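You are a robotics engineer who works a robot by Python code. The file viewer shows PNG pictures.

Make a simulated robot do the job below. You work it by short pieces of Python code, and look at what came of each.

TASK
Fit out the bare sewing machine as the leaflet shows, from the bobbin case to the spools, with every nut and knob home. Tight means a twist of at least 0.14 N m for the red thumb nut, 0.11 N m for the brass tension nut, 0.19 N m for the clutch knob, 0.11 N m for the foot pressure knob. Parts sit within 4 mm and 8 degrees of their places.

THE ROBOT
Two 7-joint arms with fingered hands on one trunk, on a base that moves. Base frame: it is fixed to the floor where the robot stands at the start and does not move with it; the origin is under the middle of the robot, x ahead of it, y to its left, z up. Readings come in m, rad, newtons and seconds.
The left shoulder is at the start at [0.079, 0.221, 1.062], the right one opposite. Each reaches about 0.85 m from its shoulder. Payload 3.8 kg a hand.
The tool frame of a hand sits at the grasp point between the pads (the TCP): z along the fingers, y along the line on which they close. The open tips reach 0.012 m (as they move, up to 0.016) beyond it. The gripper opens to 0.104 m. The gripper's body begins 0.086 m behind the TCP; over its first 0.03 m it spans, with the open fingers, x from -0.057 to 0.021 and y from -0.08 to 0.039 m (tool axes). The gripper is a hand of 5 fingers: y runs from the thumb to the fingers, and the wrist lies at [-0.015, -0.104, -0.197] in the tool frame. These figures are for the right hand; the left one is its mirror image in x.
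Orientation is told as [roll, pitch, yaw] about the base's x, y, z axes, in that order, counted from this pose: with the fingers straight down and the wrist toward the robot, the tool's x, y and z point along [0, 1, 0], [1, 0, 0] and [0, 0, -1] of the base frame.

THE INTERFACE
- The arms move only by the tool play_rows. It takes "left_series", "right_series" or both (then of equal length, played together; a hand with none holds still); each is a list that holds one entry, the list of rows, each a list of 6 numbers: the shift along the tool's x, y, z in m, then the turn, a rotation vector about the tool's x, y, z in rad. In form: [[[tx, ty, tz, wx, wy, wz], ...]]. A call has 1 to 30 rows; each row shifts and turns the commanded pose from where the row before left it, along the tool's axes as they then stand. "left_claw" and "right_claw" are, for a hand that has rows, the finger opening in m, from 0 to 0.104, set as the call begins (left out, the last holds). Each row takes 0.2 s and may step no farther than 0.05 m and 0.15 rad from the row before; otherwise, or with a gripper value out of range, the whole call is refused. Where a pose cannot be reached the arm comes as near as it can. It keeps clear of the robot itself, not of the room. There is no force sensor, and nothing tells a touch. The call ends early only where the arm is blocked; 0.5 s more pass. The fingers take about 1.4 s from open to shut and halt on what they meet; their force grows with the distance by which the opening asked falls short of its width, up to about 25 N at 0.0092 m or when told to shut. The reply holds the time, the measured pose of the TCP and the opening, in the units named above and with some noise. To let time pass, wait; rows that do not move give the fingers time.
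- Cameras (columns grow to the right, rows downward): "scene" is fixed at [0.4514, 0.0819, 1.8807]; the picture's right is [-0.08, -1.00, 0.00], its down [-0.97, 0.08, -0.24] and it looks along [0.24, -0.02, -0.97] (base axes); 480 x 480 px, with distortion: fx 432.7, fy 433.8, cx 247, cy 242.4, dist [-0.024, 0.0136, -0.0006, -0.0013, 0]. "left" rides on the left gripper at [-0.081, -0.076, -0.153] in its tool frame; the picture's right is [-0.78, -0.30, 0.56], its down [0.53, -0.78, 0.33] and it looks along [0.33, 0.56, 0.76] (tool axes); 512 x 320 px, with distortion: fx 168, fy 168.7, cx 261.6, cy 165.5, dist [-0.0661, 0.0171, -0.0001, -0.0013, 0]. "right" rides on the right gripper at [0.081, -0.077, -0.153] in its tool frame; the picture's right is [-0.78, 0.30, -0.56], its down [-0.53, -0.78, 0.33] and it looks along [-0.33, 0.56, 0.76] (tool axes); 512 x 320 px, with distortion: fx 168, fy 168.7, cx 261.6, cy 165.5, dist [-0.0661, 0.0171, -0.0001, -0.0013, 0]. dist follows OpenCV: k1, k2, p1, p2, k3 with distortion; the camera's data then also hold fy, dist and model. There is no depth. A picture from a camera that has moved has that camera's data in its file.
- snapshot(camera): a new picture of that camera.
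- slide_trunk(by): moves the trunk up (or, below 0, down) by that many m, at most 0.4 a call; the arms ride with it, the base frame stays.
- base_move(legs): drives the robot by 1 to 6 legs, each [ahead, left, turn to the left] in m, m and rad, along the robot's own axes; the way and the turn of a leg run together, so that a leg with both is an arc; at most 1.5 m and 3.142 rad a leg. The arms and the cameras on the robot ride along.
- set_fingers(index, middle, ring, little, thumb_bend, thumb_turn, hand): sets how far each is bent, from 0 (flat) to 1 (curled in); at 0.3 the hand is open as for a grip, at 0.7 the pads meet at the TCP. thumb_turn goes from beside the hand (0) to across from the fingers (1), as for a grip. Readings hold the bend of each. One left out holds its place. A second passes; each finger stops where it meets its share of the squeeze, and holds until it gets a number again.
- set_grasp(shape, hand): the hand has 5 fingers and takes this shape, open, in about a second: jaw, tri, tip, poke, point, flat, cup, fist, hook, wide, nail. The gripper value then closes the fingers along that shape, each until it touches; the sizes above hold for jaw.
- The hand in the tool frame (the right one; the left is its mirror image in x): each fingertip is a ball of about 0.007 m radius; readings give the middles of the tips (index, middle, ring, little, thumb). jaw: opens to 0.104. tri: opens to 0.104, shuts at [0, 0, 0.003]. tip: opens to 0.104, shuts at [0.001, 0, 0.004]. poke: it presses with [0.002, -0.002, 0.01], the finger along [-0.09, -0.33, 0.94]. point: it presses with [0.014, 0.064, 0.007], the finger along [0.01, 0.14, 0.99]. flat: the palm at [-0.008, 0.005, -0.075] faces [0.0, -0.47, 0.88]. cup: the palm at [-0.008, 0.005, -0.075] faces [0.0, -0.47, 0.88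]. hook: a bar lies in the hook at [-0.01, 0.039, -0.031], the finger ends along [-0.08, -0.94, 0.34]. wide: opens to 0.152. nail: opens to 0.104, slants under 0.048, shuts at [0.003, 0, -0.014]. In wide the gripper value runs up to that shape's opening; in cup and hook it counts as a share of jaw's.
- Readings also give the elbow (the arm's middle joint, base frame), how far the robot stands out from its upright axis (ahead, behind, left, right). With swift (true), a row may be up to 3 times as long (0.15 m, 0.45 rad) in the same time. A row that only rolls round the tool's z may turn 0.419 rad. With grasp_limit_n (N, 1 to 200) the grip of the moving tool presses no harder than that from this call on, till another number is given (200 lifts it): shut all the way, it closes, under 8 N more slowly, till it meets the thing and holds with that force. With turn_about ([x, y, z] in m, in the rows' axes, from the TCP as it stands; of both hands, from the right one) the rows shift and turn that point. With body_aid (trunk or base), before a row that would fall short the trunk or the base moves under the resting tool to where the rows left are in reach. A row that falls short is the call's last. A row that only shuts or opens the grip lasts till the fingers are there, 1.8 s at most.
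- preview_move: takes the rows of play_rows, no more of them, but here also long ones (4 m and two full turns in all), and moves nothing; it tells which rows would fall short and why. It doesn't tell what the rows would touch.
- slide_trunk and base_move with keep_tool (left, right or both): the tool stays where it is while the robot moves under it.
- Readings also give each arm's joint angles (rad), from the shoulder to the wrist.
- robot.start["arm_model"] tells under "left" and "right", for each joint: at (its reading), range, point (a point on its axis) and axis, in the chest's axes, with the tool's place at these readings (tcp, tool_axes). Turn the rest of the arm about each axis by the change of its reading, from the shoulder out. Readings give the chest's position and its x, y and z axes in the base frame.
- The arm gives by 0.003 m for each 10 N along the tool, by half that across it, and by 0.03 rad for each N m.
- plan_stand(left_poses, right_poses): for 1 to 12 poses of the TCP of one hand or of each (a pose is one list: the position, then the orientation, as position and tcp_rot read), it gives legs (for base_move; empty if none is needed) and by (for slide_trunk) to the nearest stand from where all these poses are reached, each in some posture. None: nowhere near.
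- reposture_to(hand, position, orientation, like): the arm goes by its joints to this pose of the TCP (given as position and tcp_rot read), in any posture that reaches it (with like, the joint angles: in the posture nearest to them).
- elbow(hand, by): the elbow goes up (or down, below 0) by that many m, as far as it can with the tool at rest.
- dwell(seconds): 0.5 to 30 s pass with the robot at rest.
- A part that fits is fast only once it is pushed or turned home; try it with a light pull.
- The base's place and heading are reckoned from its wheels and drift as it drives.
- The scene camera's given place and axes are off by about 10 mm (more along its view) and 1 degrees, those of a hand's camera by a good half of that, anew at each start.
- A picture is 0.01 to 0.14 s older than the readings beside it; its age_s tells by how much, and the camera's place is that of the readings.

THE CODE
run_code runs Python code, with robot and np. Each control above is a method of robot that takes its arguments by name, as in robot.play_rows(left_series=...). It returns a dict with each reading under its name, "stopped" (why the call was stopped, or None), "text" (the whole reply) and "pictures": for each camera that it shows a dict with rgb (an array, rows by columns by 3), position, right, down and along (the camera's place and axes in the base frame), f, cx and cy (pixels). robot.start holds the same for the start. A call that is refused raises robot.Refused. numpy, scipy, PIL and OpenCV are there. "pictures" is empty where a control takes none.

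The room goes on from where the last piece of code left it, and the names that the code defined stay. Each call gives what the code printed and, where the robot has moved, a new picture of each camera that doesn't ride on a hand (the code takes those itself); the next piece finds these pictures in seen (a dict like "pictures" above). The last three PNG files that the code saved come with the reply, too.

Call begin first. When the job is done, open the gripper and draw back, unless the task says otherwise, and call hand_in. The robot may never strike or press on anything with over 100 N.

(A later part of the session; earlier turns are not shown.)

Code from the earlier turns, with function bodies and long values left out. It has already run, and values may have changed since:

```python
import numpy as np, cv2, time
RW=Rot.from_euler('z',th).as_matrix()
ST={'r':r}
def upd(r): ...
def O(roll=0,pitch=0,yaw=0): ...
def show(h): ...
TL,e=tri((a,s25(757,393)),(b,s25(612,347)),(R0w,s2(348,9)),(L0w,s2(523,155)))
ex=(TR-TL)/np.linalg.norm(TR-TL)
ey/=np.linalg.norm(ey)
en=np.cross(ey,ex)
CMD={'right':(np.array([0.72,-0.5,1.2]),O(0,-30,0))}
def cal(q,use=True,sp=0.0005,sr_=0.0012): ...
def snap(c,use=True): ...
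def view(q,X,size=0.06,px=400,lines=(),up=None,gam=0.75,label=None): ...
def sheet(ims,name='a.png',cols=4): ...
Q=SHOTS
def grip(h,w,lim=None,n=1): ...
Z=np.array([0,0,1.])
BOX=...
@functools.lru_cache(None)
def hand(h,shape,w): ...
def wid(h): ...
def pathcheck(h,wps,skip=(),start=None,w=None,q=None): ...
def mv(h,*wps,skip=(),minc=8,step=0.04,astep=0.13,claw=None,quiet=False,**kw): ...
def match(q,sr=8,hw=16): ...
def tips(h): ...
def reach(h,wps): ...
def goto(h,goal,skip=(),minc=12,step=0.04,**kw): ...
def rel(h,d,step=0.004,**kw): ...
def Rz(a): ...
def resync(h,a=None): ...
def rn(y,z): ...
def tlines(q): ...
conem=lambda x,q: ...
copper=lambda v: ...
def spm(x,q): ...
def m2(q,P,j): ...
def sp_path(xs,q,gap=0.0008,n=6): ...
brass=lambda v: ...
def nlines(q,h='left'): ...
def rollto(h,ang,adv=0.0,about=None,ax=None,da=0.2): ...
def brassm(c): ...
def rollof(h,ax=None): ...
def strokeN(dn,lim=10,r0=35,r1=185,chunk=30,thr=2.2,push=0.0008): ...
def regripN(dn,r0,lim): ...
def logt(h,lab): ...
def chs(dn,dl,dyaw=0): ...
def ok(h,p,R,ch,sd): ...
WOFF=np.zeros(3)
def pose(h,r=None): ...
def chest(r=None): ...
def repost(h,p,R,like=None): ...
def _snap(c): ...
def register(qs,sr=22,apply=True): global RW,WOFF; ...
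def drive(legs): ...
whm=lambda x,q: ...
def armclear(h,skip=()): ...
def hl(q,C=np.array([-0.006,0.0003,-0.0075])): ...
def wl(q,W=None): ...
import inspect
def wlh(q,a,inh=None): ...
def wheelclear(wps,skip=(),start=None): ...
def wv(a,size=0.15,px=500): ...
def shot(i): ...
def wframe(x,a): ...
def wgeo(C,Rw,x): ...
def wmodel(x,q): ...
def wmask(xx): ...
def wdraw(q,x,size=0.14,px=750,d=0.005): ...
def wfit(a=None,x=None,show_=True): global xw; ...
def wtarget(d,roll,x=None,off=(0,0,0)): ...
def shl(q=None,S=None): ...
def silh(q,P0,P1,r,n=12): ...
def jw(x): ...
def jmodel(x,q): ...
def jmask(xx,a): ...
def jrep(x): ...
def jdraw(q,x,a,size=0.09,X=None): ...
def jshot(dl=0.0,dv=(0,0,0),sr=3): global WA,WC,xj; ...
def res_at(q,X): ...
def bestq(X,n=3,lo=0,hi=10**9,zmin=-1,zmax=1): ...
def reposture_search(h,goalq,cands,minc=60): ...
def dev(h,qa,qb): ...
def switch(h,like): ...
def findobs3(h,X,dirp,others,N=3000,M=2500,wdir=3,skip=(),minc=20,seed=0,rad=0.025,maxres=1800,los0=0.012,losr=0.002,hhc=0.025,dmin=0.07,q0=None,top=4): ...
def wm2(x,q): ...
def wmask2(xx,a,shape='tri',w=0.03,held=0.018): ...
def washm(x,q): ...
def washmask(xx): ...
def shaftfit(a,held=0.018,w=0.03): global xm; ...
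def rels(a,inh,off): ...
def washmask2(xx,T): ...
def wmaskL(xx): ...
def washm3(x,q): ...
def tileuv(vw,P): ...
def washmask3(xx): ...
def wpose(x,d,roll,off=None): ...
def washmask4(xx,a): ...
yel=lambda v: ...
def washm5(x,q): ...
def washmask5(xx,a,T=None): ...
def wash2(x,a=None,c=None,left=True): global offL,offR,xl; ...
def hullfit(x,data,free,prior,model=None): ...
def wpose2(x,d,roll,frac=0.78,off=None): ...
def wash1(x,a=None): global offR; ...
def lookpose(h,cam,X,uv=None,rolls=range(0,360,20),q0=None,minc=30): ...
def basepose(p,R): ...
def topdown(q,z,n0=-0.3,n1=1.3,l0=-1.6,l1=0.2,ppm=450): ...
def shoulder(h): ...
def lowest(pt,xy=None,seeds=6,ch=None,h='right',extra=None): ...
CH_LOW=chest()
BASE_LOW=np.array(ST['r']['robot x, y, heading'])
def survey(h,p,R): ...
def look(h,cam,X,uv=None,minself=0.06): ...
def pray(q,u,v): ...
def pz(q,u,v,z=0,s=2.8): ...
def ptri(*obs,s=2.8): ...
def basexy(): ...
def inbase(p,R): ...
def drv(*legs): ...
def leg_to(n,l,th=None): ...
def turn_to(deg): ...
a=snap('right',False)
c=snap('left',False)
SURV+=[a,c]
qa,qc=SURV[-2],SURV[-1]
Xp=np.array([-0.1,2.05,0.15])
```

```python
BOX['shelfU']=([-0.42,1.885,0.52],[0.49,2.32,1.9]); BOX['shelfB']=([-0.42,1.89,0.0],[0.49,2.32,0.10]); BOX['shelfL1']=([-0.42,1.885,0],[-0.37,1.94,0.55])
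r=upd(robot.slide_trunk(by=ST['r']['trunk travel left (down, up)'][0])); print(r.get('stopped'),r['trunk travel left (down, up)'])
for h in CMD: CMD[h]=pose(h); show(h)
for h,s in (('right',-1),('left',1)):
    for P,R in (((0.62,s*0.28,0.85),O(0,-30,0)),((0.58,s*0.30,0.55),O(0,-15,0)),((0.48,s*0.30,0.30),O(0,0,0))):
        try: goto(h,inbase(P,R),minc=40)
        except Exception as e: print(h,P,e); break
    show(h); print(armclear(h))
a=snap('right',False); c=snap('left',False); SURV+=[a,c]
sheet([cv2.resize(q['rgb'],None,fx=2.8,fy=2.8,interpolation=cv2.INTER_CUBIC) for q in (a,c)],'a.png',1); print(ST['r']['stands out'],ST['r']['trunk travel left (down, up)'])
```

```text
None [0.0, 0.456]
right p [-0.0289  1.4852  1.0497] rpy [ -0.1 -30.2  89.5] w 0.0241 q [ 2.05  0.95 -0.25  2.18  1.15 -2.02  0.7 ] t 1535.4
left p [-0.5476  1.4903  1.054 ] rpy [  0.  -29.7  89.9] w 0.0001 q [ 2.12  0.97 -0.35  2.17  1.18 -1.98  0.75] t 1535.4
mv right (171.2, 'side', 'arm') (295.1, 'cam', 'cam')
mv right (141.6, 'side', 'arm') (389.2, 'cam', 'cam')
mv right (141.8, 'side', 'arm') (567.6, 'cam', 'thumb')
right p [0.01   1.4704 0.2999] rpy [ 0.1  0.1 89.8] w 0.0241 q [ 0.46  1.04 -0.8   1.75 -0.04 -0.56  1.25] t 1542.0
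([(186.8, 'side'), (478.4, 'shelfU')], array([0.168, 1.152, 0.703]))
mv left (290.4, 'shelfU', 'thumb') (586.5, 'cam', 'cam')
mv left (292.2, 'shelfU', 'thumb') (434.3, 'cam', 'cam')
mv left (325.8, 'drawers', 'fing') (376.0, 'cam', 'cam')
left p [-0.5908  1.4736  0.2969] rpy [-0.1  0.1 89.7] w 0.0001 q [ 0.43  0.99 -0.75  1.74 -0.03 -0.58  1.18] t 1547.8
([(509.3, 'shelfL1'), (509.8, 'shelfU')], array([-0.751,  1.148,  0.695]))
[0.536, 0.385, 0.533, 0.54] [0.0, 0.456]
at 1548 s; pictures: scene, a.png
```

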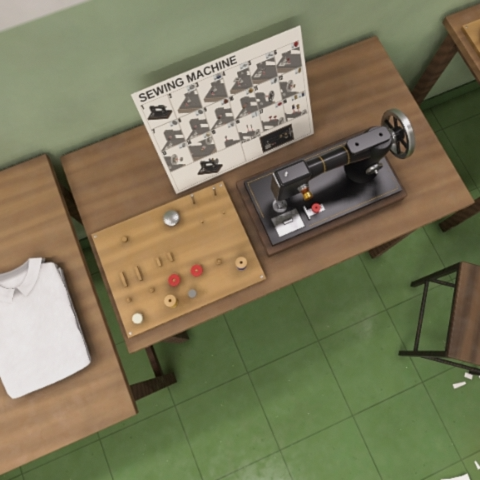

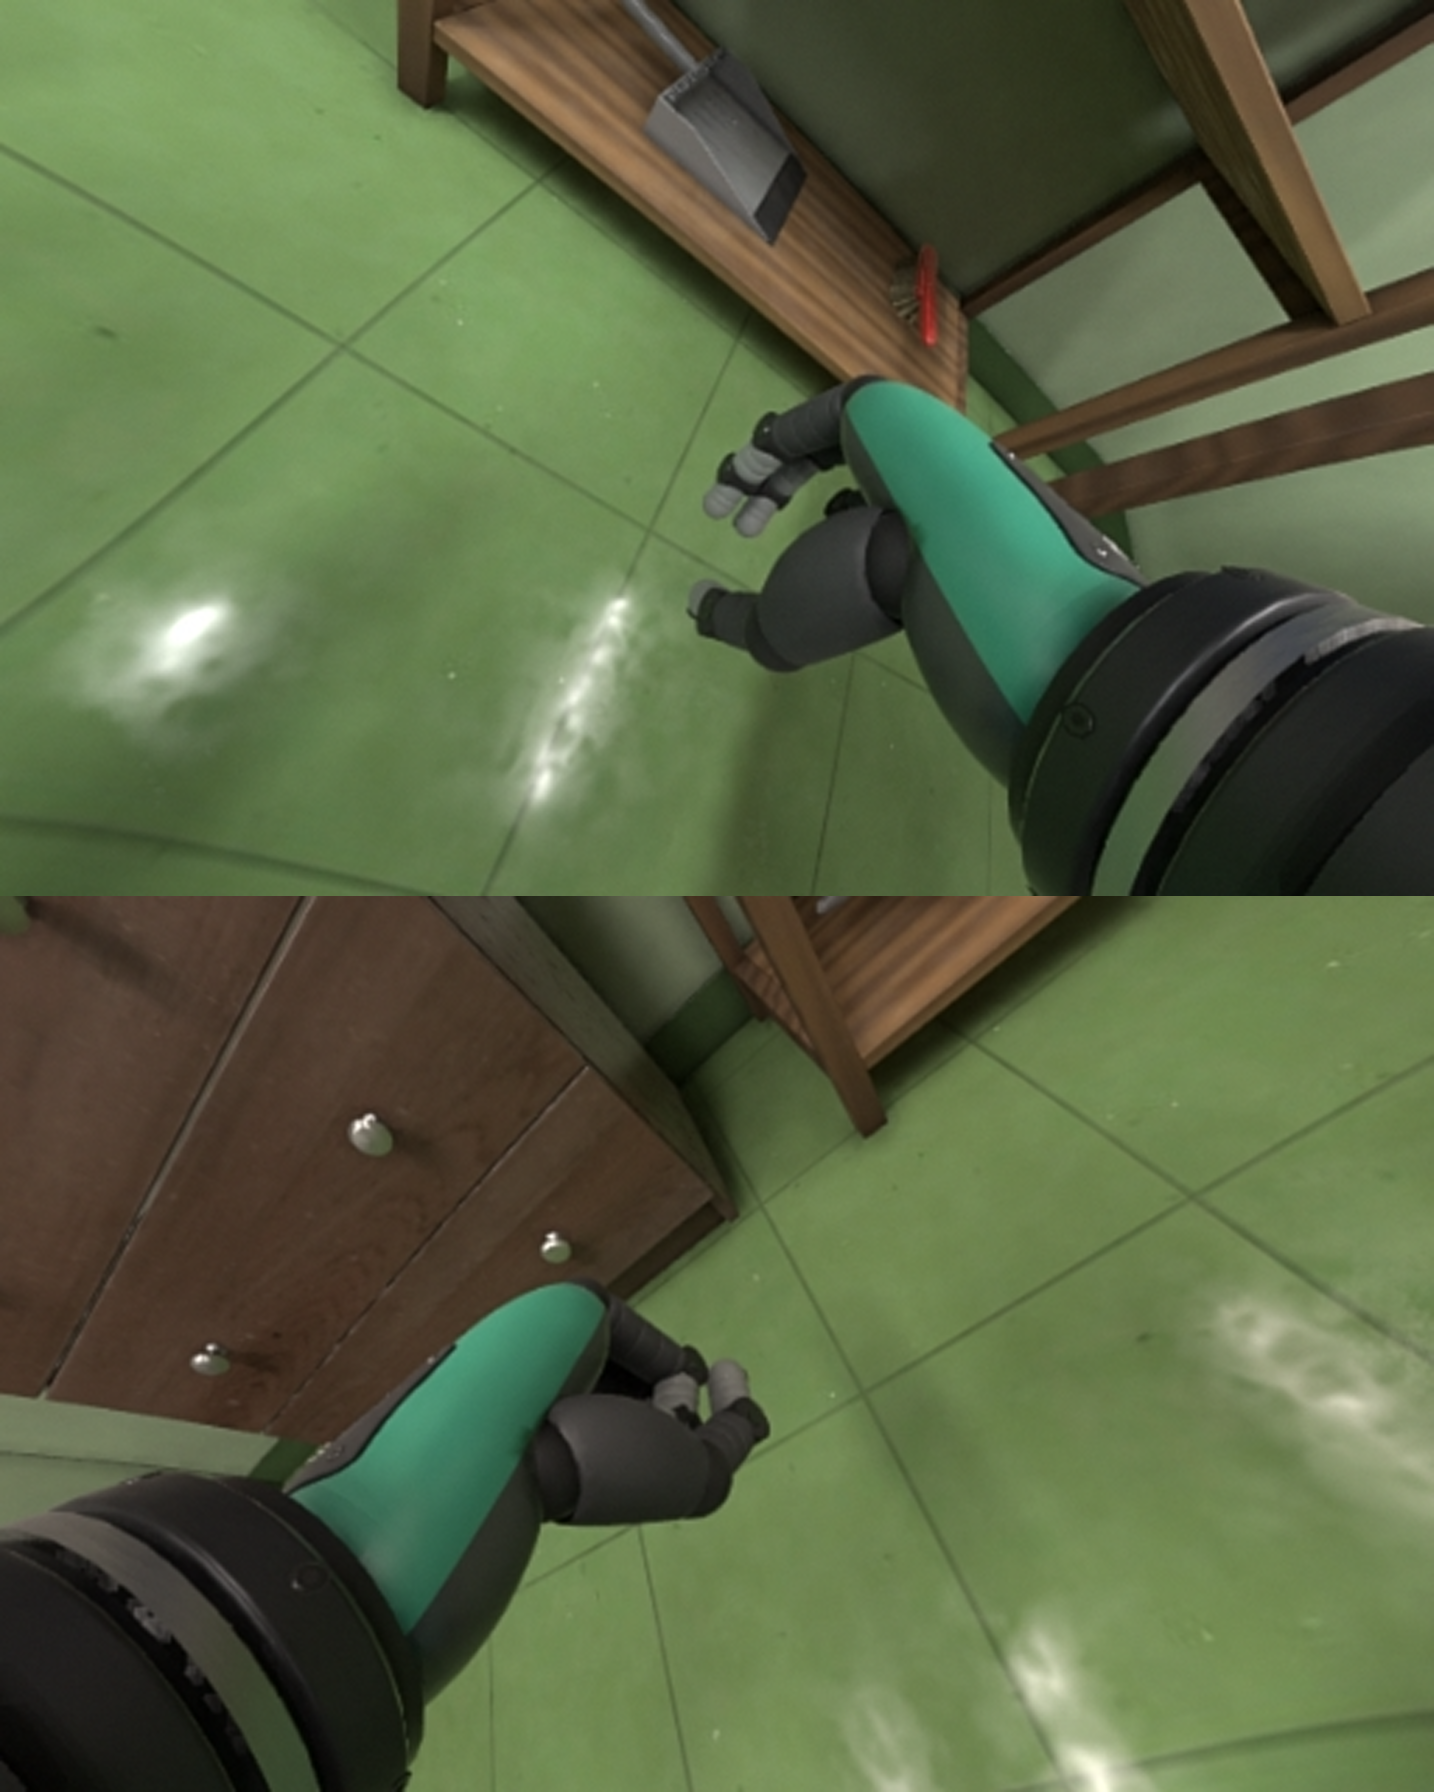

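```python
goto('left',inbase((0.15,0.45,0.33),O(0,0,0)),minc=40); goto('right',inbase((0.18,-0.43,0.33),O(0,0,0)),minc=40)
print(ST['r']['stands out'],ST['r']['trunk travel left (down, up)']); show('left'); show('right'); print(armclear('right'))
qa2=SURV[-2]
print('lip near',ptri((qa,443,705),(qa2,773,245)),'back near bottom',ptri((qa,355,672),(qa2,645,130)),'leg',pz(qa2,430,108))
```

```text
mv left (423.2, 'shelfL1', 'fing') (382.2, 'cam', 'cam')
mv right (140.4, 'side', 'arm') (610.1, 'cam', 'cam')
[0.368, 0.385, 0.557, 0.573] [0.0, 0.456]
left p [-0.7424  1.1428  0.3281] rpy [ 0.  -0.1 89.7] w 0.0001 q [-1.16  1.14  0.12  1.8  -1.75 -0.59  2.84] t 1552.9
right p [0.1374 1.1669 0.3324] rpy [ 0.1  0.3 90. ] w 0.0241 q [-0.69  1.6  -0.59  1.87 -1.32 -0.93  2.78] t 1552.9
([(141.4, 'side'), (636.7, 'shelfL2')], array([0.217, 1.147, 0.841]))
lip near [0.0372 1.9972 0.0981] back near bottom [-0.171   1.9944  0.1027] leg [-0.3811  1.9012  0.    ]
at 1553 s; pictures: scene
```

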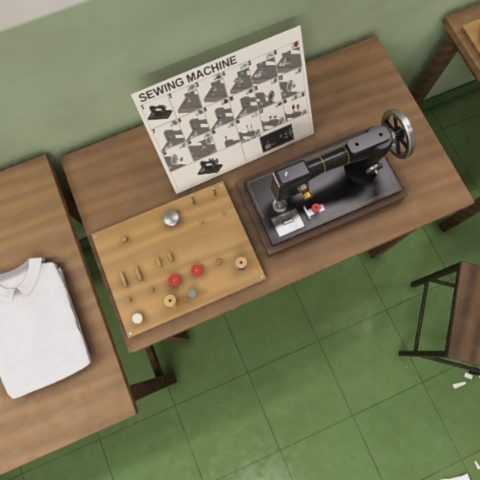

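```python
drv(turn_to(104)); drv(leg_to(-0.28,1.43)); print(shoulder('right'),ST['r']['stands out'])
Rp=O(0,0,90)
goto('right',((0.05,1.76,0.28),Rp),minc=30); show('right'); print(armclear('right'))
goto('right',((-0.08,1.84,0.26),Rp),minc=25); show('right'); print(armclear('right'))
a=snap('right',False); SURV.append(a)
sheet([cv2.resize(a['rgb'],None,fx=2.8,fy=2.8,interpolation=cv2.INTER_CUBIC)],'a.png',1)
for P in ((-0.12,1.995,0.2),(-0.12,1.995,0.125)): print(pathcheck('right',[(np.array(P),Rp)]),reach('right',[(np.array(P),Rp)]))
```

```text
None [-0.293  0.994  1.819]
None [-0.282  1.428  1.815]
[-0.1046  1.63    0.8684] [0.369, 0.381, 0.557, 0.573]
mv right (130.5, 'shelfU', 'arm') (618.0, 'cam', 'cam')
right p [0.0502 1.7579 0.278 ] rpy [-0.2  0.2 90.2] w 0.0241 q [-0.43  1.23 -0.49  1.82 -1.01 -0.68  2.4 ] t 1558.6
([(178.4, 'side'), (195.8, 'shelfU')], array([0.175, 1.623, 0.785]))
OFF [ 0.0006 -0.0031 -0.0034] [-0.002  -0.005   0.0033]
time_s: 1560.0
left_position: [-1.1869, 1.1399, 0.3293]
left_tcp_rot: [0.0, -0.001, 2.147]
left_grip_width: 0.0001
left_shape: fist
left_bend: [1.0, 1.0, 1.0, 1.0, 0.86, 0.85]
left_fingertips: [[-0.0044, -0.0043, -0.0564], [0.0099, -0.0074, -0.0577], [0.025, -0.0085, -0.0616], [0.0359, -0.0101, -0.0
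mv right (113.8, 'shelfU', 'wrist') (547.4, 'cam', 'cam')
right p [-0.0794  1.8369  0.2566] rpy [-0.3  0.1 90.2] w 0.0241 q [ 0.04  0.94 -0.66  1.83 -0.56 -0.74  1.73] t 1560.0
([(123.6, 'shelfU'), (223.0, 'side')], array([0.13 , 1.618, 0.691]))
((35.5, 'shelfU', 'arm'), (553.0, 'cam', 'cam'), 0.0) True
((14.0, 'shelfB', 'index'), (552.9, 'cam', 'cam'), 0.0001) True
at 1560 s; pictures: scene, a.png
```

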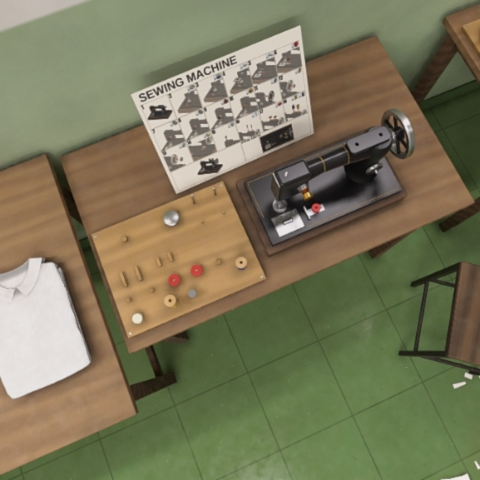

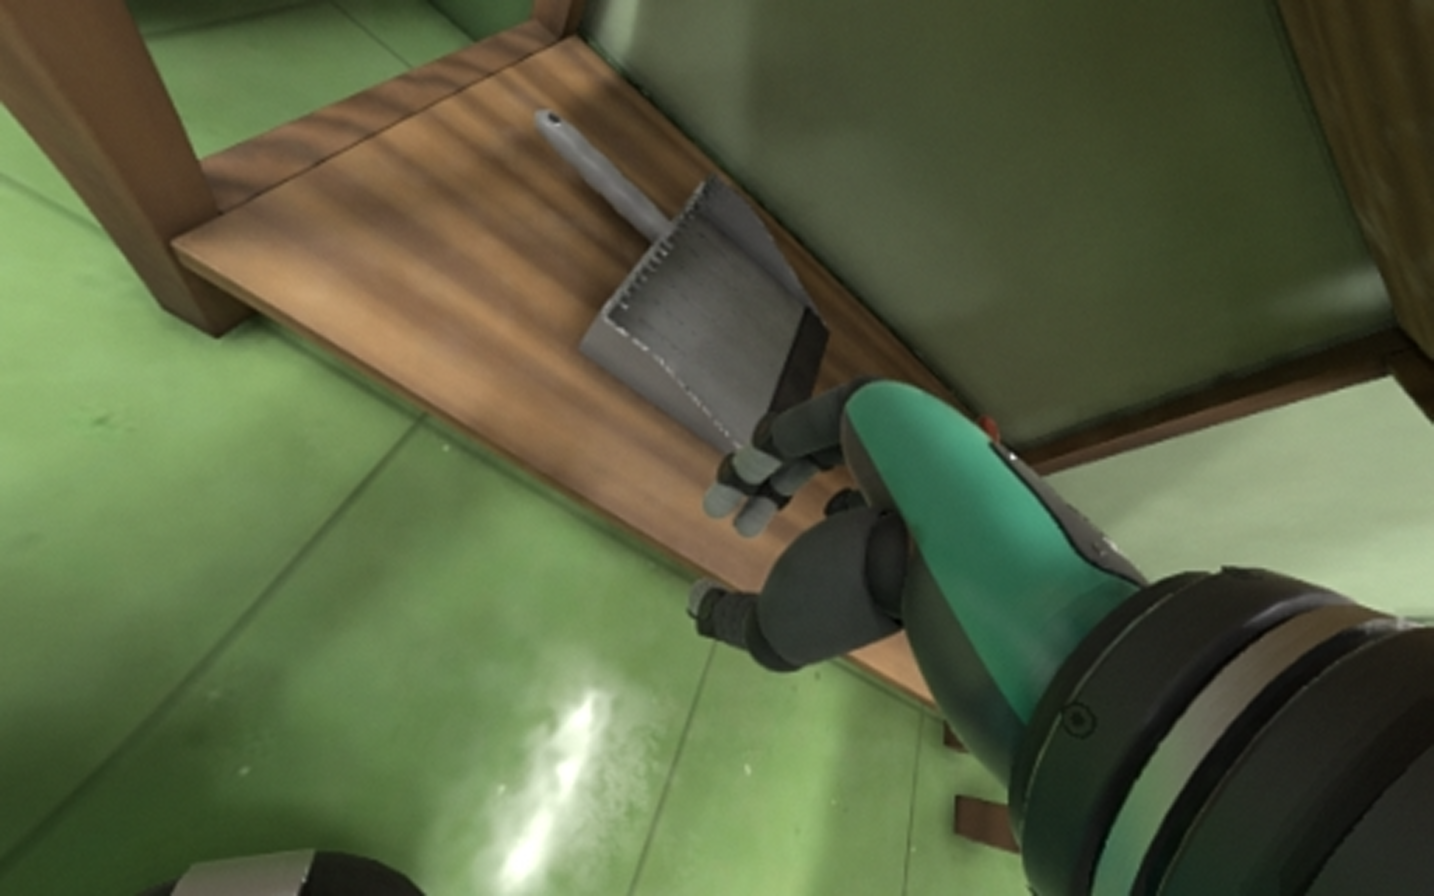

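```python
qb1=a; grip('right',0.05,8,n=1)
mv('right',((-0.11,1.985,0.215),Rp),step=0.025,minc=20); show('right'); print(armclear('right'))
a=snap('right',False); SURV.append(a); qb2=a
sheet([cv2.resize(a['rgb'],None,fx=2.8,fy=2.8,interpolation=cv2.INTER_CUBIC)],'a.png',1)
```

```text
mv right (33.6, 'shelfU', 'arm') (553.5, 'cam', 'cam')
right p [-0.1102  1.9835  0.2138] rpy [-0.2  0.1 90.2] w 0.0475 q [ 0.52  0.7  -0.77  1.35 -0.24 -0.58  1.39] t 1563.4
([(35.3, 'shelfU'), (234.9, 'shelfL1')], array([0.06 , 1.689, 0.633]))
at 1563 s; pictures: scene, a.png
```

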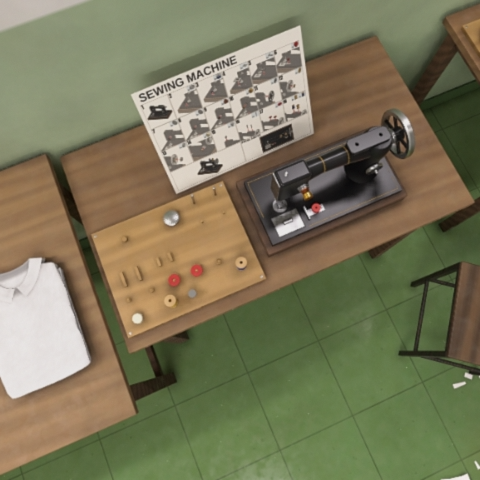

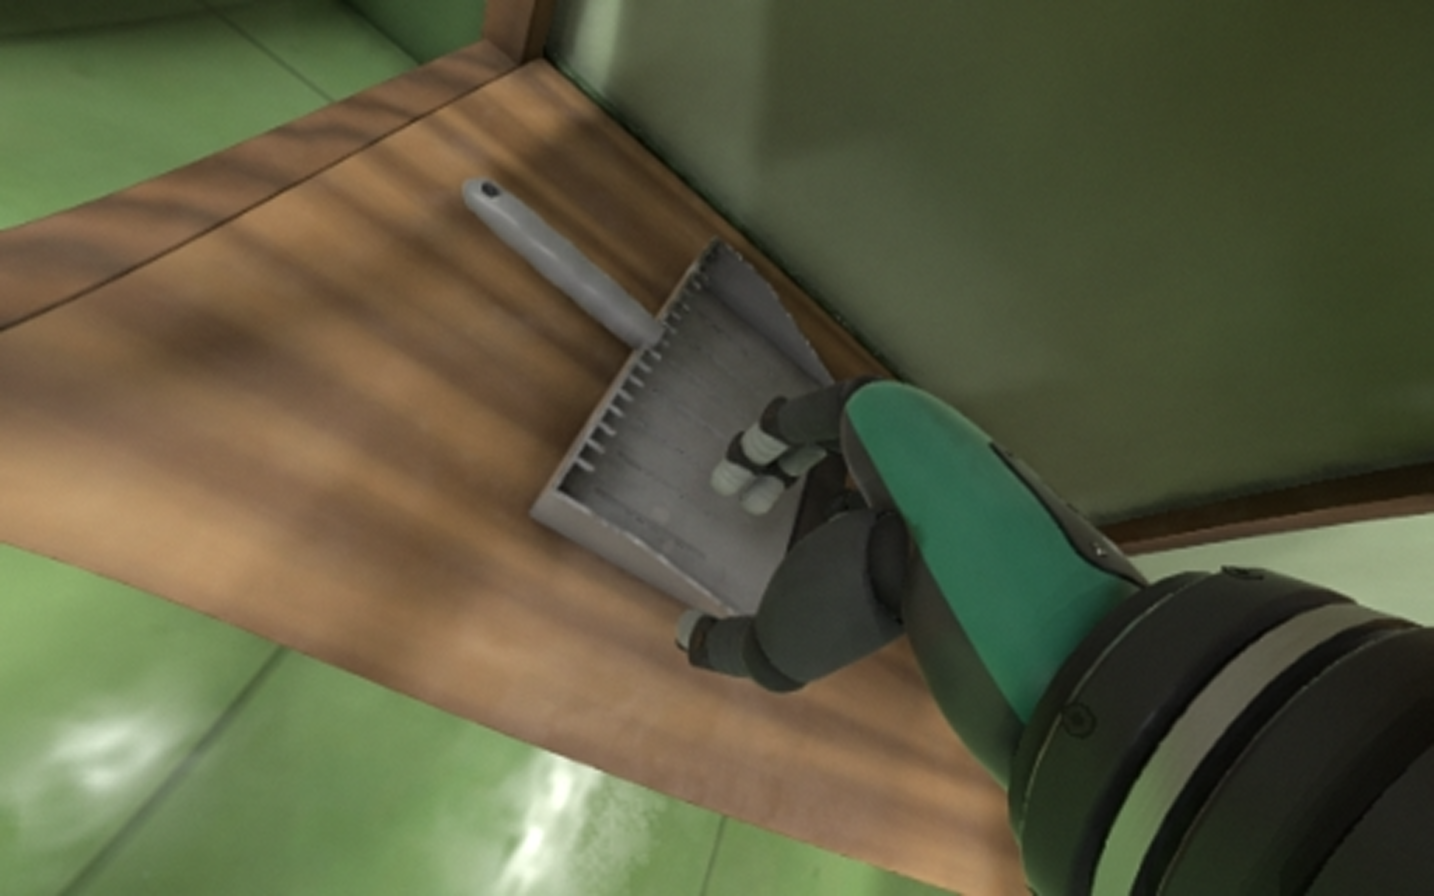

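```python
PT={}
for nm_,A,B in (('top corner',(605,314),(552,486)),('bottom corner',(581,347),(530,513)),('far top',(710,177),(717,238)),('hole',(553,119),(489,190)),('knee',(661,356),(665,558))): PT[nm_]=ptri((qb1,*A),(qb2,*B)); print(nm_,PT[nm_].round(4))
z0=PT['bottom corner'][2]; print(pz(qb2,680,600,z0),pz(qb1,730,460,z0),pz(qb1,829,333,z0))
```

```text
top corner [-0.1755  1.999   0.1447]
bottom corner [-0.176   1.9958  0.1012]
far top [-0.1698  2.2692  0.1236]
hole [-0.2915  2.1274  0.1504]
knee [-0.1232  1.9824  0.1689]
[-0.0715  1.9924  0.1012] [-0.0229  1.9879  0.1012] [0.041  2.2275 0.1012]
at 1563 s; pictures: none, as the robot has not moved
```

```python
Pp=np.array([-0.122,1.995,0.131])
mv('right',(Pp+Z*0.035,Rp),step=0.015,minc=15); CMD['right']=pose('right'); mv('right',(Pp,Rp),step=0.008,minc=10); show('right'); print(armclear('right'))
a0=snap('right',False)
grip('right',0,8,n=2); print((tips('right')[[0,1,4]]*1e3).round(1).tolist(),wid('right'),(pose('right')[0]-CMD['right'][0])*1e3); a1=snap('right',False)
rel('right',Z*0.010,step=0.003); print((tips('right')[[0,1,4]]*1e3).round(1).tolist(),wid('right'),(pose('right')[0]-CMD['right'][0])*1e3); a2=snap('right',False)
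sheet([view(q,PT['top corner']+[0.03,0,-0.02],0.16,500,[PT['top corner'],PT['bottom corner']],gam=0.6) for q in (a0,a1,a2)],'a.png',3)
```

```text
mv right (39.5, 'shelfU', 'arm') (630.2, 'cam', 'cam')
mv right (20.0, 'shelfB', 'index') (601.7, 'arm', 'cam')
right p [-0.1218  1.9952  0.1324] rpy [ 0.2 -0.1 89.7] w 0.0475 q [ 0.68  0.38 -0.7   0.76 -0.6  -0.3   1.57] t 1566.3
([(63.2, 'shelfU'), (189.7, 'shelfB')], array([-0.032,  1.711,  0.596]))
[[9.5, 4.6, 4.0], [-9.3, 4.4, 3.5], [0.1, -9.0, 2.6]] 0.0 [0.2819 0.0687 1.3   ]
[[9.5, 4.6, 4.0], [-9.3, 4.4, 3.5], [0.5, -7.1, 3.1]] 0.0 [0.7002 0.6645 3.4   ]
at 1571 s; pictures: scene, a.png
```

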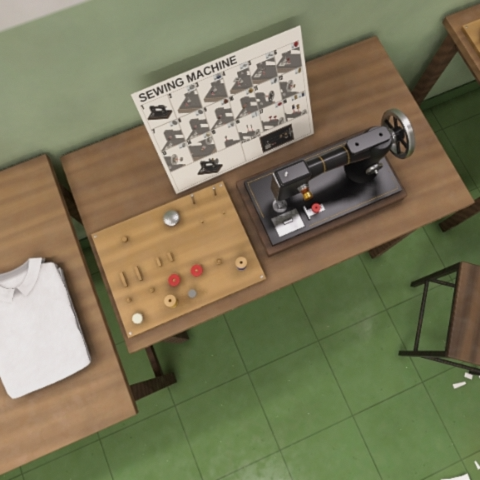

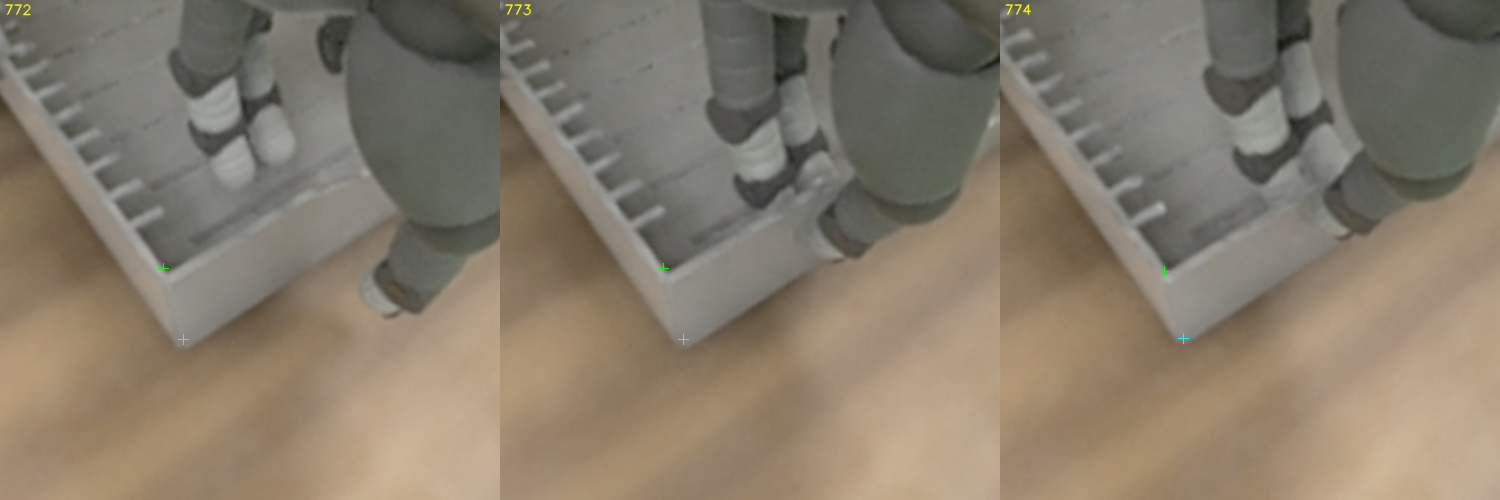

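```python
grip('right',0.03,8,n=1); rel('right',Z*0.025,step=0.008); rel('right',[0,-0.035,0],step=0.01); grip('right',0.0,8,n=2); rel('right',-Z*0.037,step=0.008); CMD['right']=pose('right')
ims=[]
for k in range(6):
    a=snap('right',False); T=a['vp']+a['vR']@tips('right')[0]
    print('index l %.4f z %.4f'%(T[1],T[2]),(tips('right')[[0,1,4]]*1e3).round(1).tolist(),((pose('right')[0]-CMD['right'][0])*1e3).round(1)); ims.append(view(a,PT['top corner']+[0.03,0,-0.02],0.14,500,[PT['top corner'],PT['bottom corner']],gam=0.6))
    if k==5 or (k>1 and (pose('right')[0]-CMD['right'][0])[1]<-0.0015): break
    rel('right',[0,(1.9855-T[1]) if k==0 else 0.002,0],step=0.004)
sheet(ims,'a.png',3)
```

```text
index l 1.9633 z 0.1259 [[9.0, 2.8, 4.3], [-8.8, 2.1, 2.8], [-0.2, -4.8, 3.3]] [0. 0. 0.]
index l 1.9735 z 0.1278 [[8.1, 0.9, 2.6], [-9.4, -10.7, -3.1], [0.9, -5.9, 3.7]] [  0.2 -10.3   0.1]
index l 1.9745 z 0.1279 [[8.1, 0.9, 2.6], [-9.4, -11.0, -3.9], [0.9, -5.9, 3.7]] [  1.3 -10.9   0.2]
at 1581 s; pictures: scene, a.png
```

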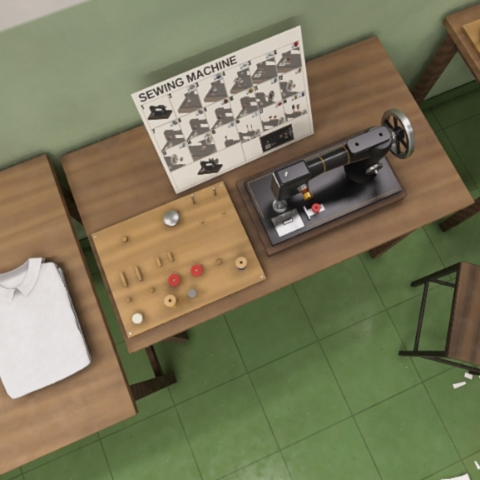

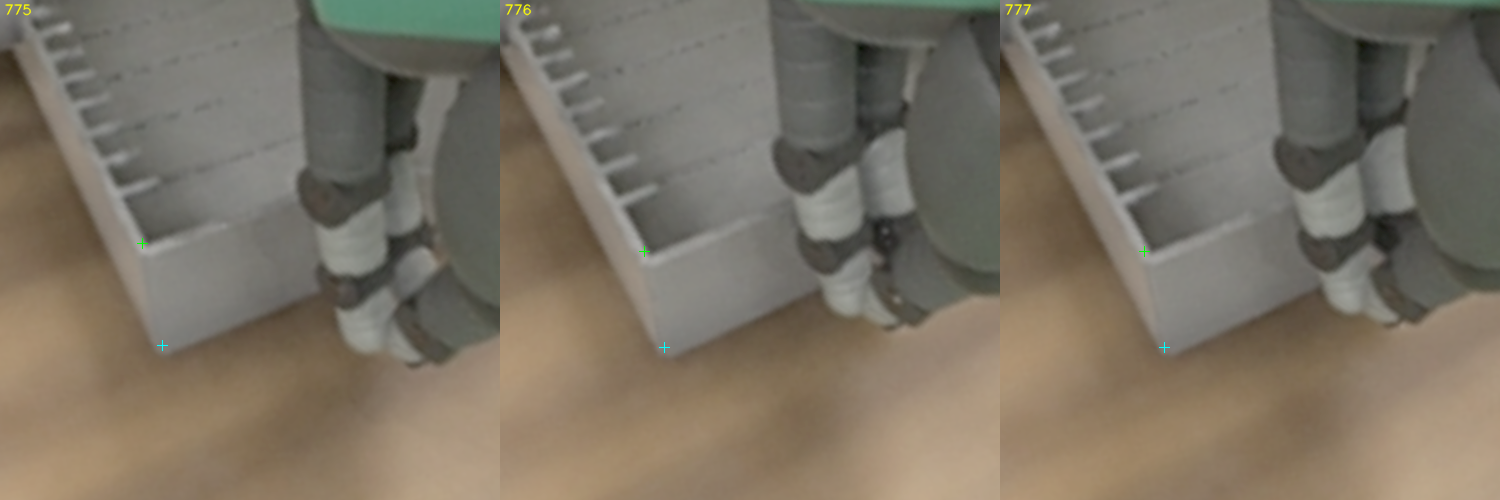

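```python
rel('right',[0,-0.03,0.0],step=0.01); rel('right',[0,-0.01,0.04],step=0.015); grip('right',0.03,8,n=2); CMD['right']=pose('right')
a=snap('right',False); print((tips('right')[[0,1,4]]*1e3).round(1).tolist())
mv('right',((-0.08,1.84,0.26),Rp),step=0.03,minc=20); a2=snap('right',False)
sheet([view(q,PT['top corner']+[0.03,0.05,-0.02],0.4,500,[PT['top corner'],PT['bottom corner'],PT['hole']],gam=0.6) for q in (qb1,a,a2)],'a.png',3)
```

```text
[[9.2, 22.5, 3.9], [-9.1, 21.7, 4.1], [0.0, -22.9, 3.5]]
mv right (67.4, 'shelfB', 'mid') (547.4, 'cam', 'cam')
at 1587 s; pictures: scene, a.png
```

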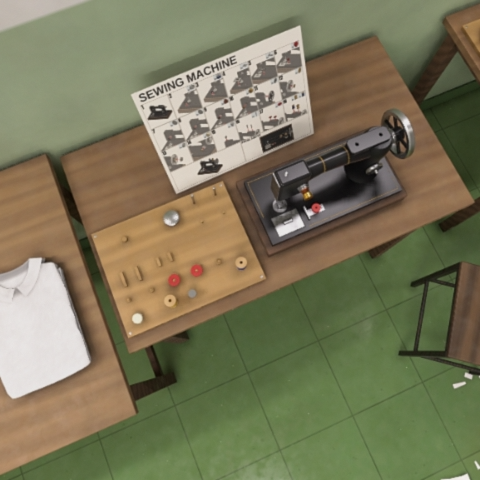

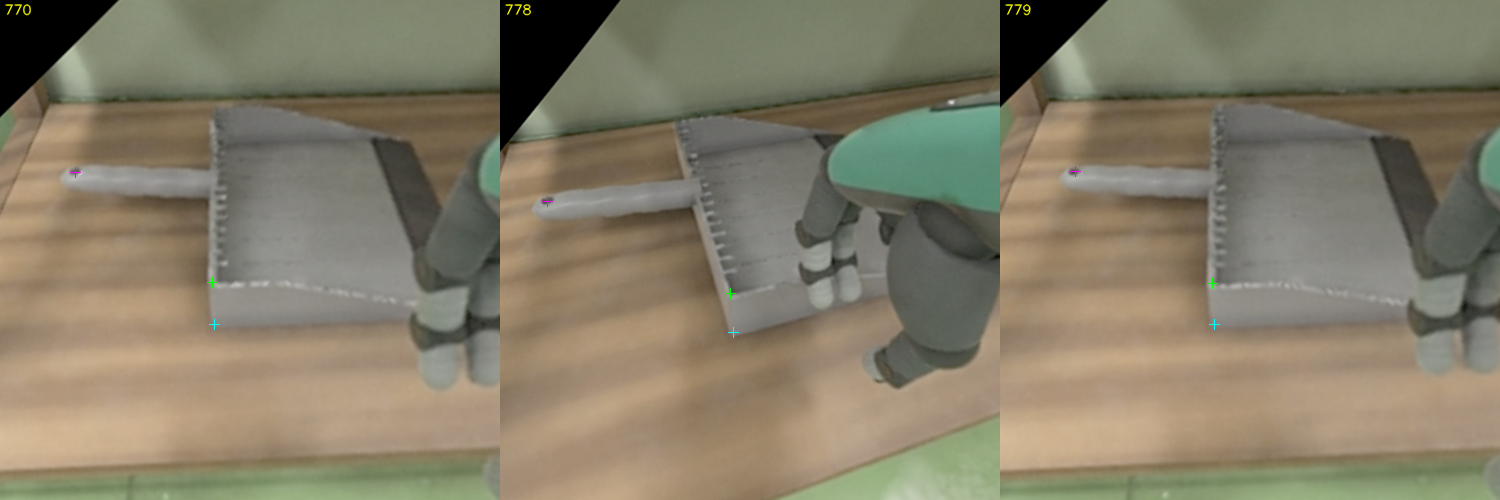

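```python
goto('right',inbase((0.25,-0.40,0.33),O(0,0,0)),minc=30)
drv(leg_to(-0.28,0.9)); drv(turn_to(90))
for h,s in (('right',-1),('left',1)):
    for P,R in (((0.48,s*0.32,0.33),O(0,0,0)),((0.58,s*0.30,0.58),O(0,-15,0)),((0.62,s*0.28,0.85),O(0,-30,0)),((0.56,s*0.26,1.05),O(0,-35,0))):
        try: goto(h,inbase(P,R),minc=40)
        except Exception as e: print(h,P,e); break
    show(h); print(armclear(h))
r=upd(robot.slide_trunk(by=0.15)); print(r.get('stopped'),r['trunk travel left (down, up)'],r['stands out'])
for h in CMD: CMD[h]=pose(h); show(h)
```

```text
mv right (104.9, 'shelfU', 'arm') (552.6, 'cam', 'cam')
None [-0.282  0.897  1.806]
None [-0.279  0.896  1.579]
OFF [-0.0022  0.002  -0.0055] [-0.003  0.002 -0.004]
time_s: 1594.3
left_position: [-1.0261, 0.7487, 0.329]
left_tcp_rot: [0.001, 0.003, 1.909]
left_grip_width: 0.0001
left_shape: fist
left_bend: [1.0, 1.0, 1.0, 1.0, 0.86, 0.85]
left_fingertips: [[-0.0044, -0.0043, -0.0564], [0.0099, -0.0074, -0.0577], [0.025, -0.0085, -0.0616], [0.0359, -0.0101, -0.0
mv right (125.4, 'side', 'arm') (618.6, 'cam', 'cam')
mv right (126.6, 'side', 'arm') (628.4, 'cam', 'cam')
mv right (127.8, 'side', 'arm') (680.2, 'cam', 'cam')
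mv right (136.7, 'side', 'arm') (711.0, 'cam', 'arm')
right p [-0.0249  1.4571  1.0505] rpy [ -0.2 -35.   90.6] w 0.0307 q [ 2.01  0.96 -0.37  2.13  1.   -1.79  0.67] t 1600.7
([(194.2, 'side'), (579.6, 'shelfL2')], array([0.173, 1.233, 0.879]))
mv left (505.1, 'shelfL1', 'fing') (699.9, 'cam', 'arm')
mv left (414.7, 'shelfU', 'fing') (522.8, 'cam', 'cam')
mv left (378.9, 'shelfU', 'thumb') (366.2, 'cam', 'cam')
mv left (382.6, 'shelfU', 'thumb') (296.0, 'cam', 'cam')
left p [-0.5446  1.4538  1.0496] rpy [  0.1 -34.8  90.3] w 0.0001 q [ 0.9   2.09  0.45  2.12  1.59 -0.97  0.88] t 1610.2
([(604.9, 'shelfU'), (657.5, 'drawers')], array([-0.748,  1.015,  1.026]))
None [-0.149, 0.307] [0.596, 0.389, 0.537, 0.513]
right p [-0.0258  1.4589  1.1993] rpy [ -0.1 -34.7  90.5] w 0.0307 q [ 1.52  0.84 -0.34  2.05  0.8  -1.67  0.57] t 1612.7
left p [-0.5451  1.4537  1.2009] rpy [ -0.  -35.   90.6] w 0.0001 q [ 0.34  2.16  0.47  2.05  1.41 -0.8   1.  ] t 1612.7
at 1613 s; pictures: scene
```

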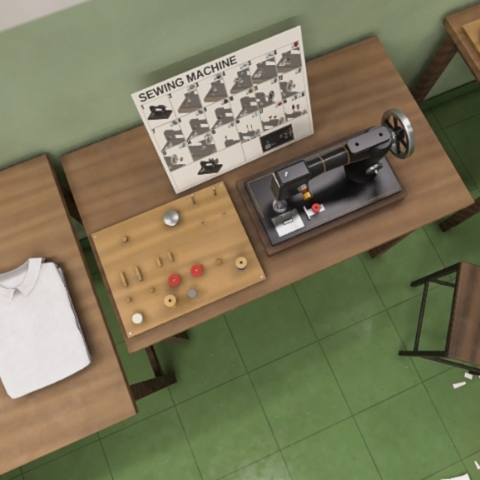

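```python
drv(leg_to(-0.2,0.1)); drv(turn_to(0)); drv(leg_to(0.0,-0.15))
for it in range(2): register([snap('left',False),snap('right',False)])
for h in CMD: print(h,resync(h),Q[-1]['nm'],Q[-1].get('dx')); show(h)
print(np.round(basexy(),3))
s=snap('scene'); print([pz(s,u,v,0,1).round(3) for u,v in ((413,283),(401,353),(372,253),(440,227))])
sheet([cv2.resize(s['rgb'][180:420,340:480],None,fx=5,fy=5,interpolation=cv2.INTER_CUBIC)],'a.png',1)
```

```text
None [-0.203  0.1    1.57 ]
None [-0.204  0.098 -0.001]
None [ 0.005 -0.151 -0.001]
reg [ 2.75 -1.57 -4.02] n [2, 1] med px 0.02 nuis [-0.1  0.1 -0.1  6.6  0.4  0.1  0.1 -0.1  0.1 -0.1 -0.3 -0.3]
reg [ 0.9   0.25 -2.21] n [2, 1] med px 0.02 nuis [ 0.1  0.   0.2 -0.6 -3.   0.1 -0.1 -0.  -0.1 -0.1  0.3  0.1]
right (array([-0.1,  0.5,  0.3]), array([-0.0005,  0.0016,  0.0007])) 0 None
right p [ 0.5629 -0.411   1.1993] rpy [  0.  -34.9  -0.1] w 0.0307 q [ 1.52  0.85 -0.34  2.05  0.8  -1.67  0.57] t 1623.8
left (array([ 0.3, -0.5, -0.1]), array([-0.0004, -0.0007, -0.    ])) 0 None
left p [0.5655 0.1094 1.2021] rpy [  0.  -35.1  -0.2] w 0.0001 q [ 0.34  2.16  0.47  2.05  1.41 -0.8   1.01] t 1623.8
[ 0.009 -0.147 -0.007]
[array([ 0.403, -0.851,  0.   ]), array([ 0.163, -0.659,  0.   ]), array([ 0.596, -0.75 ,  0.   ]), array([ 0.575, -1.089,  0.   ])]
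at 1624 s; pictures: scene, a.png
```

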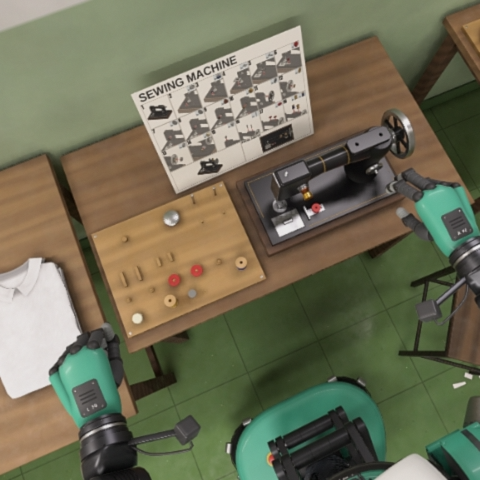

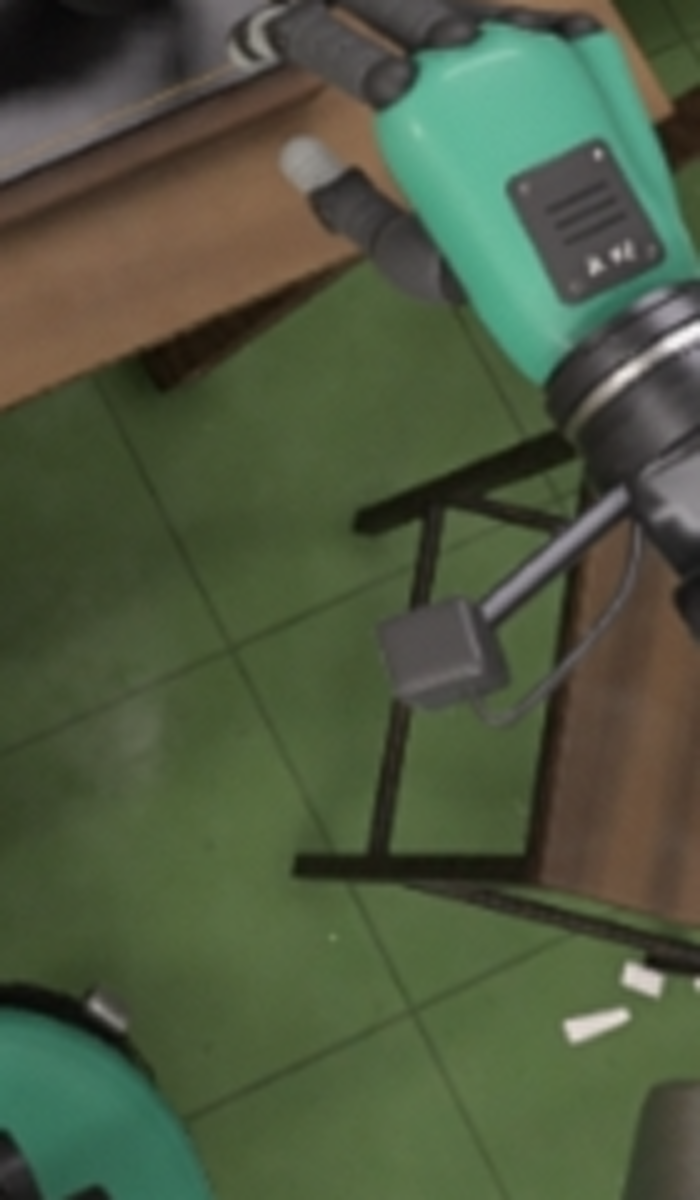

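```python
goto('left',((0.55,-0.03,1.22),O(0,-45,-25)),minc=40); goto('right',((0.55,-0.50,1.22),O(0,-45,15)),minc=40)
a=snap('right',False); c=snap('left',False)
LO=np.array([TL,TL+ex*0.425,TL+ex*0.425+ey*0.3,TL+ey*0.3,TL])
sheet([view(q,TL+ex*0.21+ey*0.15,0.6,750,[LO]) for q in (c,a)],'a.png',2)
print([len(match(q,sr=s_)) for q in (a,c) for s_ in (8,22,35)])
```

```text
mv left (393.7, 'head', 'thumb') (242.8, 'cam', 'cam')
mv right (265.9, 'top', 'mid') (260.9, 'cam', 'cam')
[2, 2, 5, 2, 2, 4]
at 1628 s; pictures: scene, a.png
```

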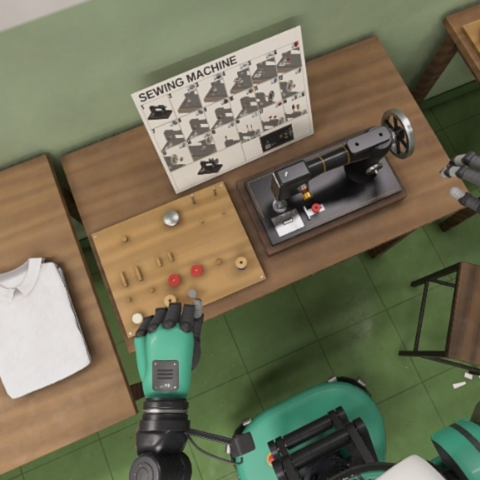

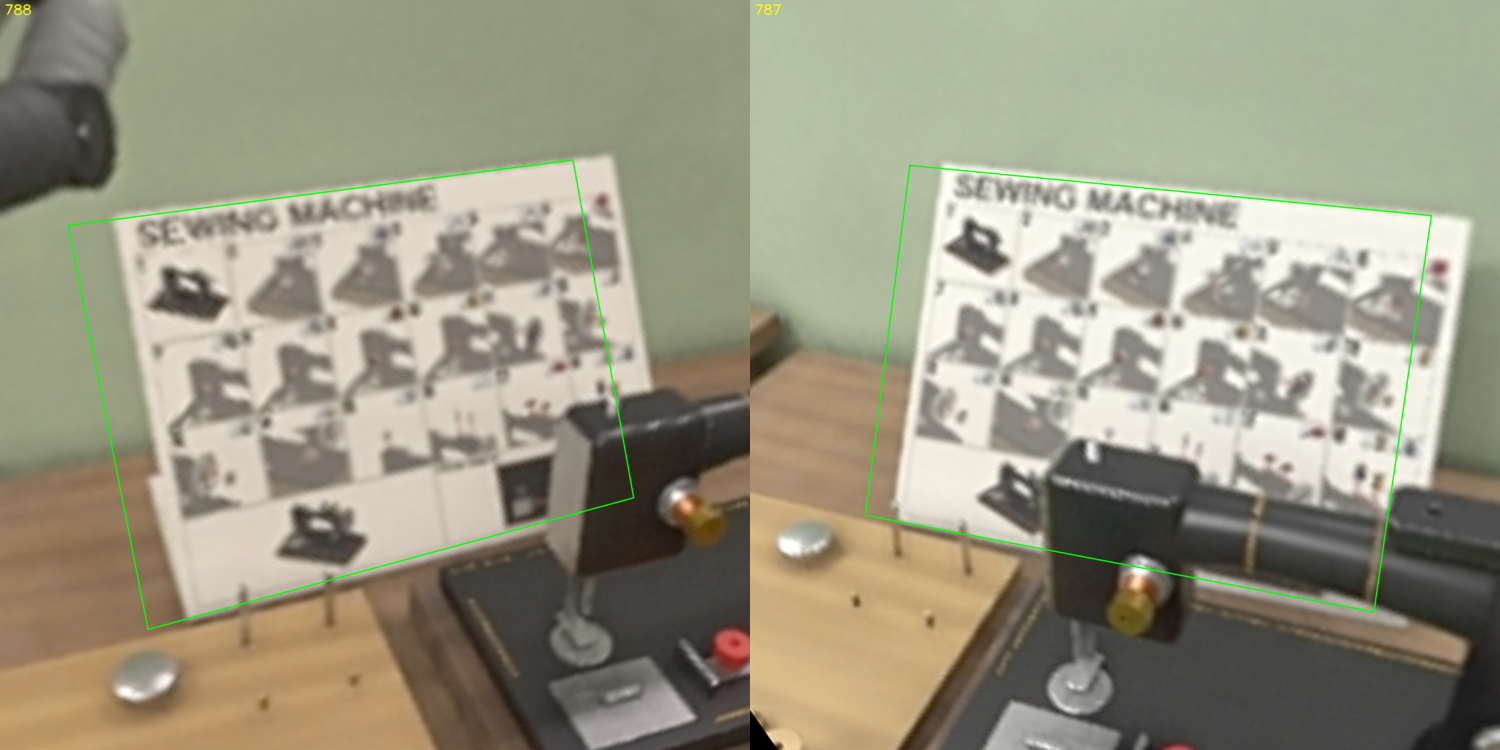

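```python
WOFF=WOFF+np.array([0,0.033,0])
for h in CMD: CMD[h]=pose(h)
for it in range(3): register([snap('left',False),snap('right',False)])
for h in CMD: print(h,resync(h),Q[-1]['nm'],Q[-1].get('dx')); show(h)
print(np.round(basexy(),3)); print(TL,ex,ey,en)
```

```text
reg [  5.67 -12.85  20.61] n [113, 103] med px 0.05 nuis [ 0.2  0.2  0.1  1.  -1.1  0.6 -0.2 -0.2 -0.  -0.5  0.2 -0. ]
reg [-0.   -0.05  0.17] n [113, 103] med px 0.04 nuis [ 0.2  0.2  0.1  1.  -1.1  0.6 -0.2 -0.2 -0.  -0.5  0.2 -0.1]
reg [-0.03 -0.    0.05] n [114, 103] med px 0.04 nuis [ 0.2  0.2  0.1  1.  -1.2  0.6 -0.2 -0.2 -0.  -0.5  0.2 -0.1]
right (array([ 0.1, -0. ,  0. ]), array([ 0.0001, -0.0013, -0.0007])) 103 [-0.0002 -0.0002 -0.     -0.0004  0.0002 -0.0001]
right p [ 0.5601 -0.4817  1.2194] rpy [ -0.1 -45.2  15.9] w 0.0307 q [ 1.15  0.98  0.16  1.95  1.19 -1.33  0.14] t 1627.6
left (array([ 0.1, -0.1, -0.1]), array([-0.0012,  0.0003, -0.0015])) 113 [ 0.0003  0.0002  0.0001  0.0009 -0.001   0.0006]
left p [ 0.5506 -0.0123  1.2168] rpy [ -0.2 -45.  -23.7] w 0.0001 q [ 0.18  2.19  0.65  2.12  1.3  -0.43  1.1 ] t 1627.6
[ 0.012 -0.142  0.014]
[ 1.058  -0.0508  1.0211] [ 0.0366 -0.9993 -0.0025] [-0.4952 -0.016  -0.8686] [-0.868  -0.033   0.4954]
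at 1628 s; pictures: none, as the robot has not moved
```

```python
BOX['side']=([0.4,0.244,0.7],[1.15,1.97,0.83])
drv(turn_to(0)); drive([leg_to(0.28,-0.15)]); print(np.round(basexy(),3))
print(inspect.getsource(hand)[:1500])
```

```text
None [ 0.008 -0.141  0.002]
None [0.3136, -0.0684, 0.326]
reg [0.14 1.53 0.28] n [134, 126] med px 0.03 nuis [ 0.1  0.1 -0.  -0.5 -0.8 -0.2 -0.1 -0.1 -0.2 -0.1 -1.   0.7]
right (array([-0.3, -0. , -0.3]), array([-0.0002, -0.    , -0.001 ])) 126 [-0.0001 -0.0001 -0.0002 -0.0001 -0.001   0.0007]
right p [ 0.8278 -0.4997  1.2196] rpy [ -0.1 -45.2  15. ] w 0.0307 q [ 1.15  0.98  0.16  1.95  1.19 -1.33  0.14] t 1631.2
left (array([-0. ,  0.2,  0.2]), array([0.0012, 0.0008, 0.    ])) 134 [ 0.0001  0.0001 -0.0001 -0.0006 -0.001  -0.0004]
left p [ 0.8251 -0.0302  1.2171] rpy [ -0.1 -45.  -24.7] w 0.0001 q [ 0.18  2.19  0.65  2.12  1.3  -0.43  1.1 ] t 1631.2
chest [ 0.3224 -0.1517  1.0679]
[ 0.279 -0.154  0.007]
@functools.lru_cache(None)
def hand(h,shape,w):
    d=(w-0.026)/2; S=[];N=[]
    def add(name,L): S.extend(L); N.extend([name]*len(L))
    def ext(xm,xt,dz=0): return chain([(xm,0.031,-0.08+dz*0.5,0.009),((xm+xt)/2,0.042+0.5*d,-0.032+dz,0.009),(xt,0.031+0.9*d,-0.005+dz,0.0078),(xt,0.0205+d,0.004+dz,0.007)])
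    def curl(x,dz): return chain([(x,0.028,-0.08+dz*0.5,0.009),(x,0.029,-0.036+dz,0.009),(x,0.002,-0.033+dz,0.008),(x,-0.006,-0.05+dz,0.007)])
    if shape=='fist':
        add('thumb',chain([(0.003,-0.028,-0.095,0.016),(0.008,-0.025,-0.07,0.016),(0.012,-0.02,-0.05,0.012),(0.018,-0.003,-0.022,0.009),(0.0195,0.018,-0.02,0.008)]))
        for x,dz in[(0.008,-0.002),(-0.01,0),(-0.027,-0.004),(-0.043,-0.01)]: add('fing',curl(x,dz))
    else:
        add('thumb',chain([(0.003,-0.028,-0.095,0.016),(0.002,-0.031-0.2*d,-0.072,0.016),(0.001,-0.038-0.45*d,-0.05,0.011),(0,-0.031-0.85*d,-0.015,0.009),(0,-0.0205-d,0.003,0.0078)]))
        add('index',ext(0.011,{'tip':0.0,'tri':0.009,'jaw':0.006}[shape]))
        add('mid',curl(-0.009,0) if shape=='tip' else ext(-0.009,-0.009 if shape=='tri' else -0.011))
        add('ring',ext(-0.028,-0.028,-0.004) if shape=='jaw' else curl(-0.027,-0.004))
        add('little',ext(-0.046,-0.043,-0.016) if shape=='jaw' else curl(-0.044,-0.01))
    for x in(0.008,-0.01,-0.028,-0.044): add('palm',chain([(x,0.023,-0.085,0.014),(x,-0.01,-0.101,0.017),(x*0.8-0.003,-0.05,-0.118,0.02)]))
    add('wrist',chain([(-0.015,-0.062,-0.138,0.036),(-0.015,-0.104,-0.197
at 1631 s; pictures: scene
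```

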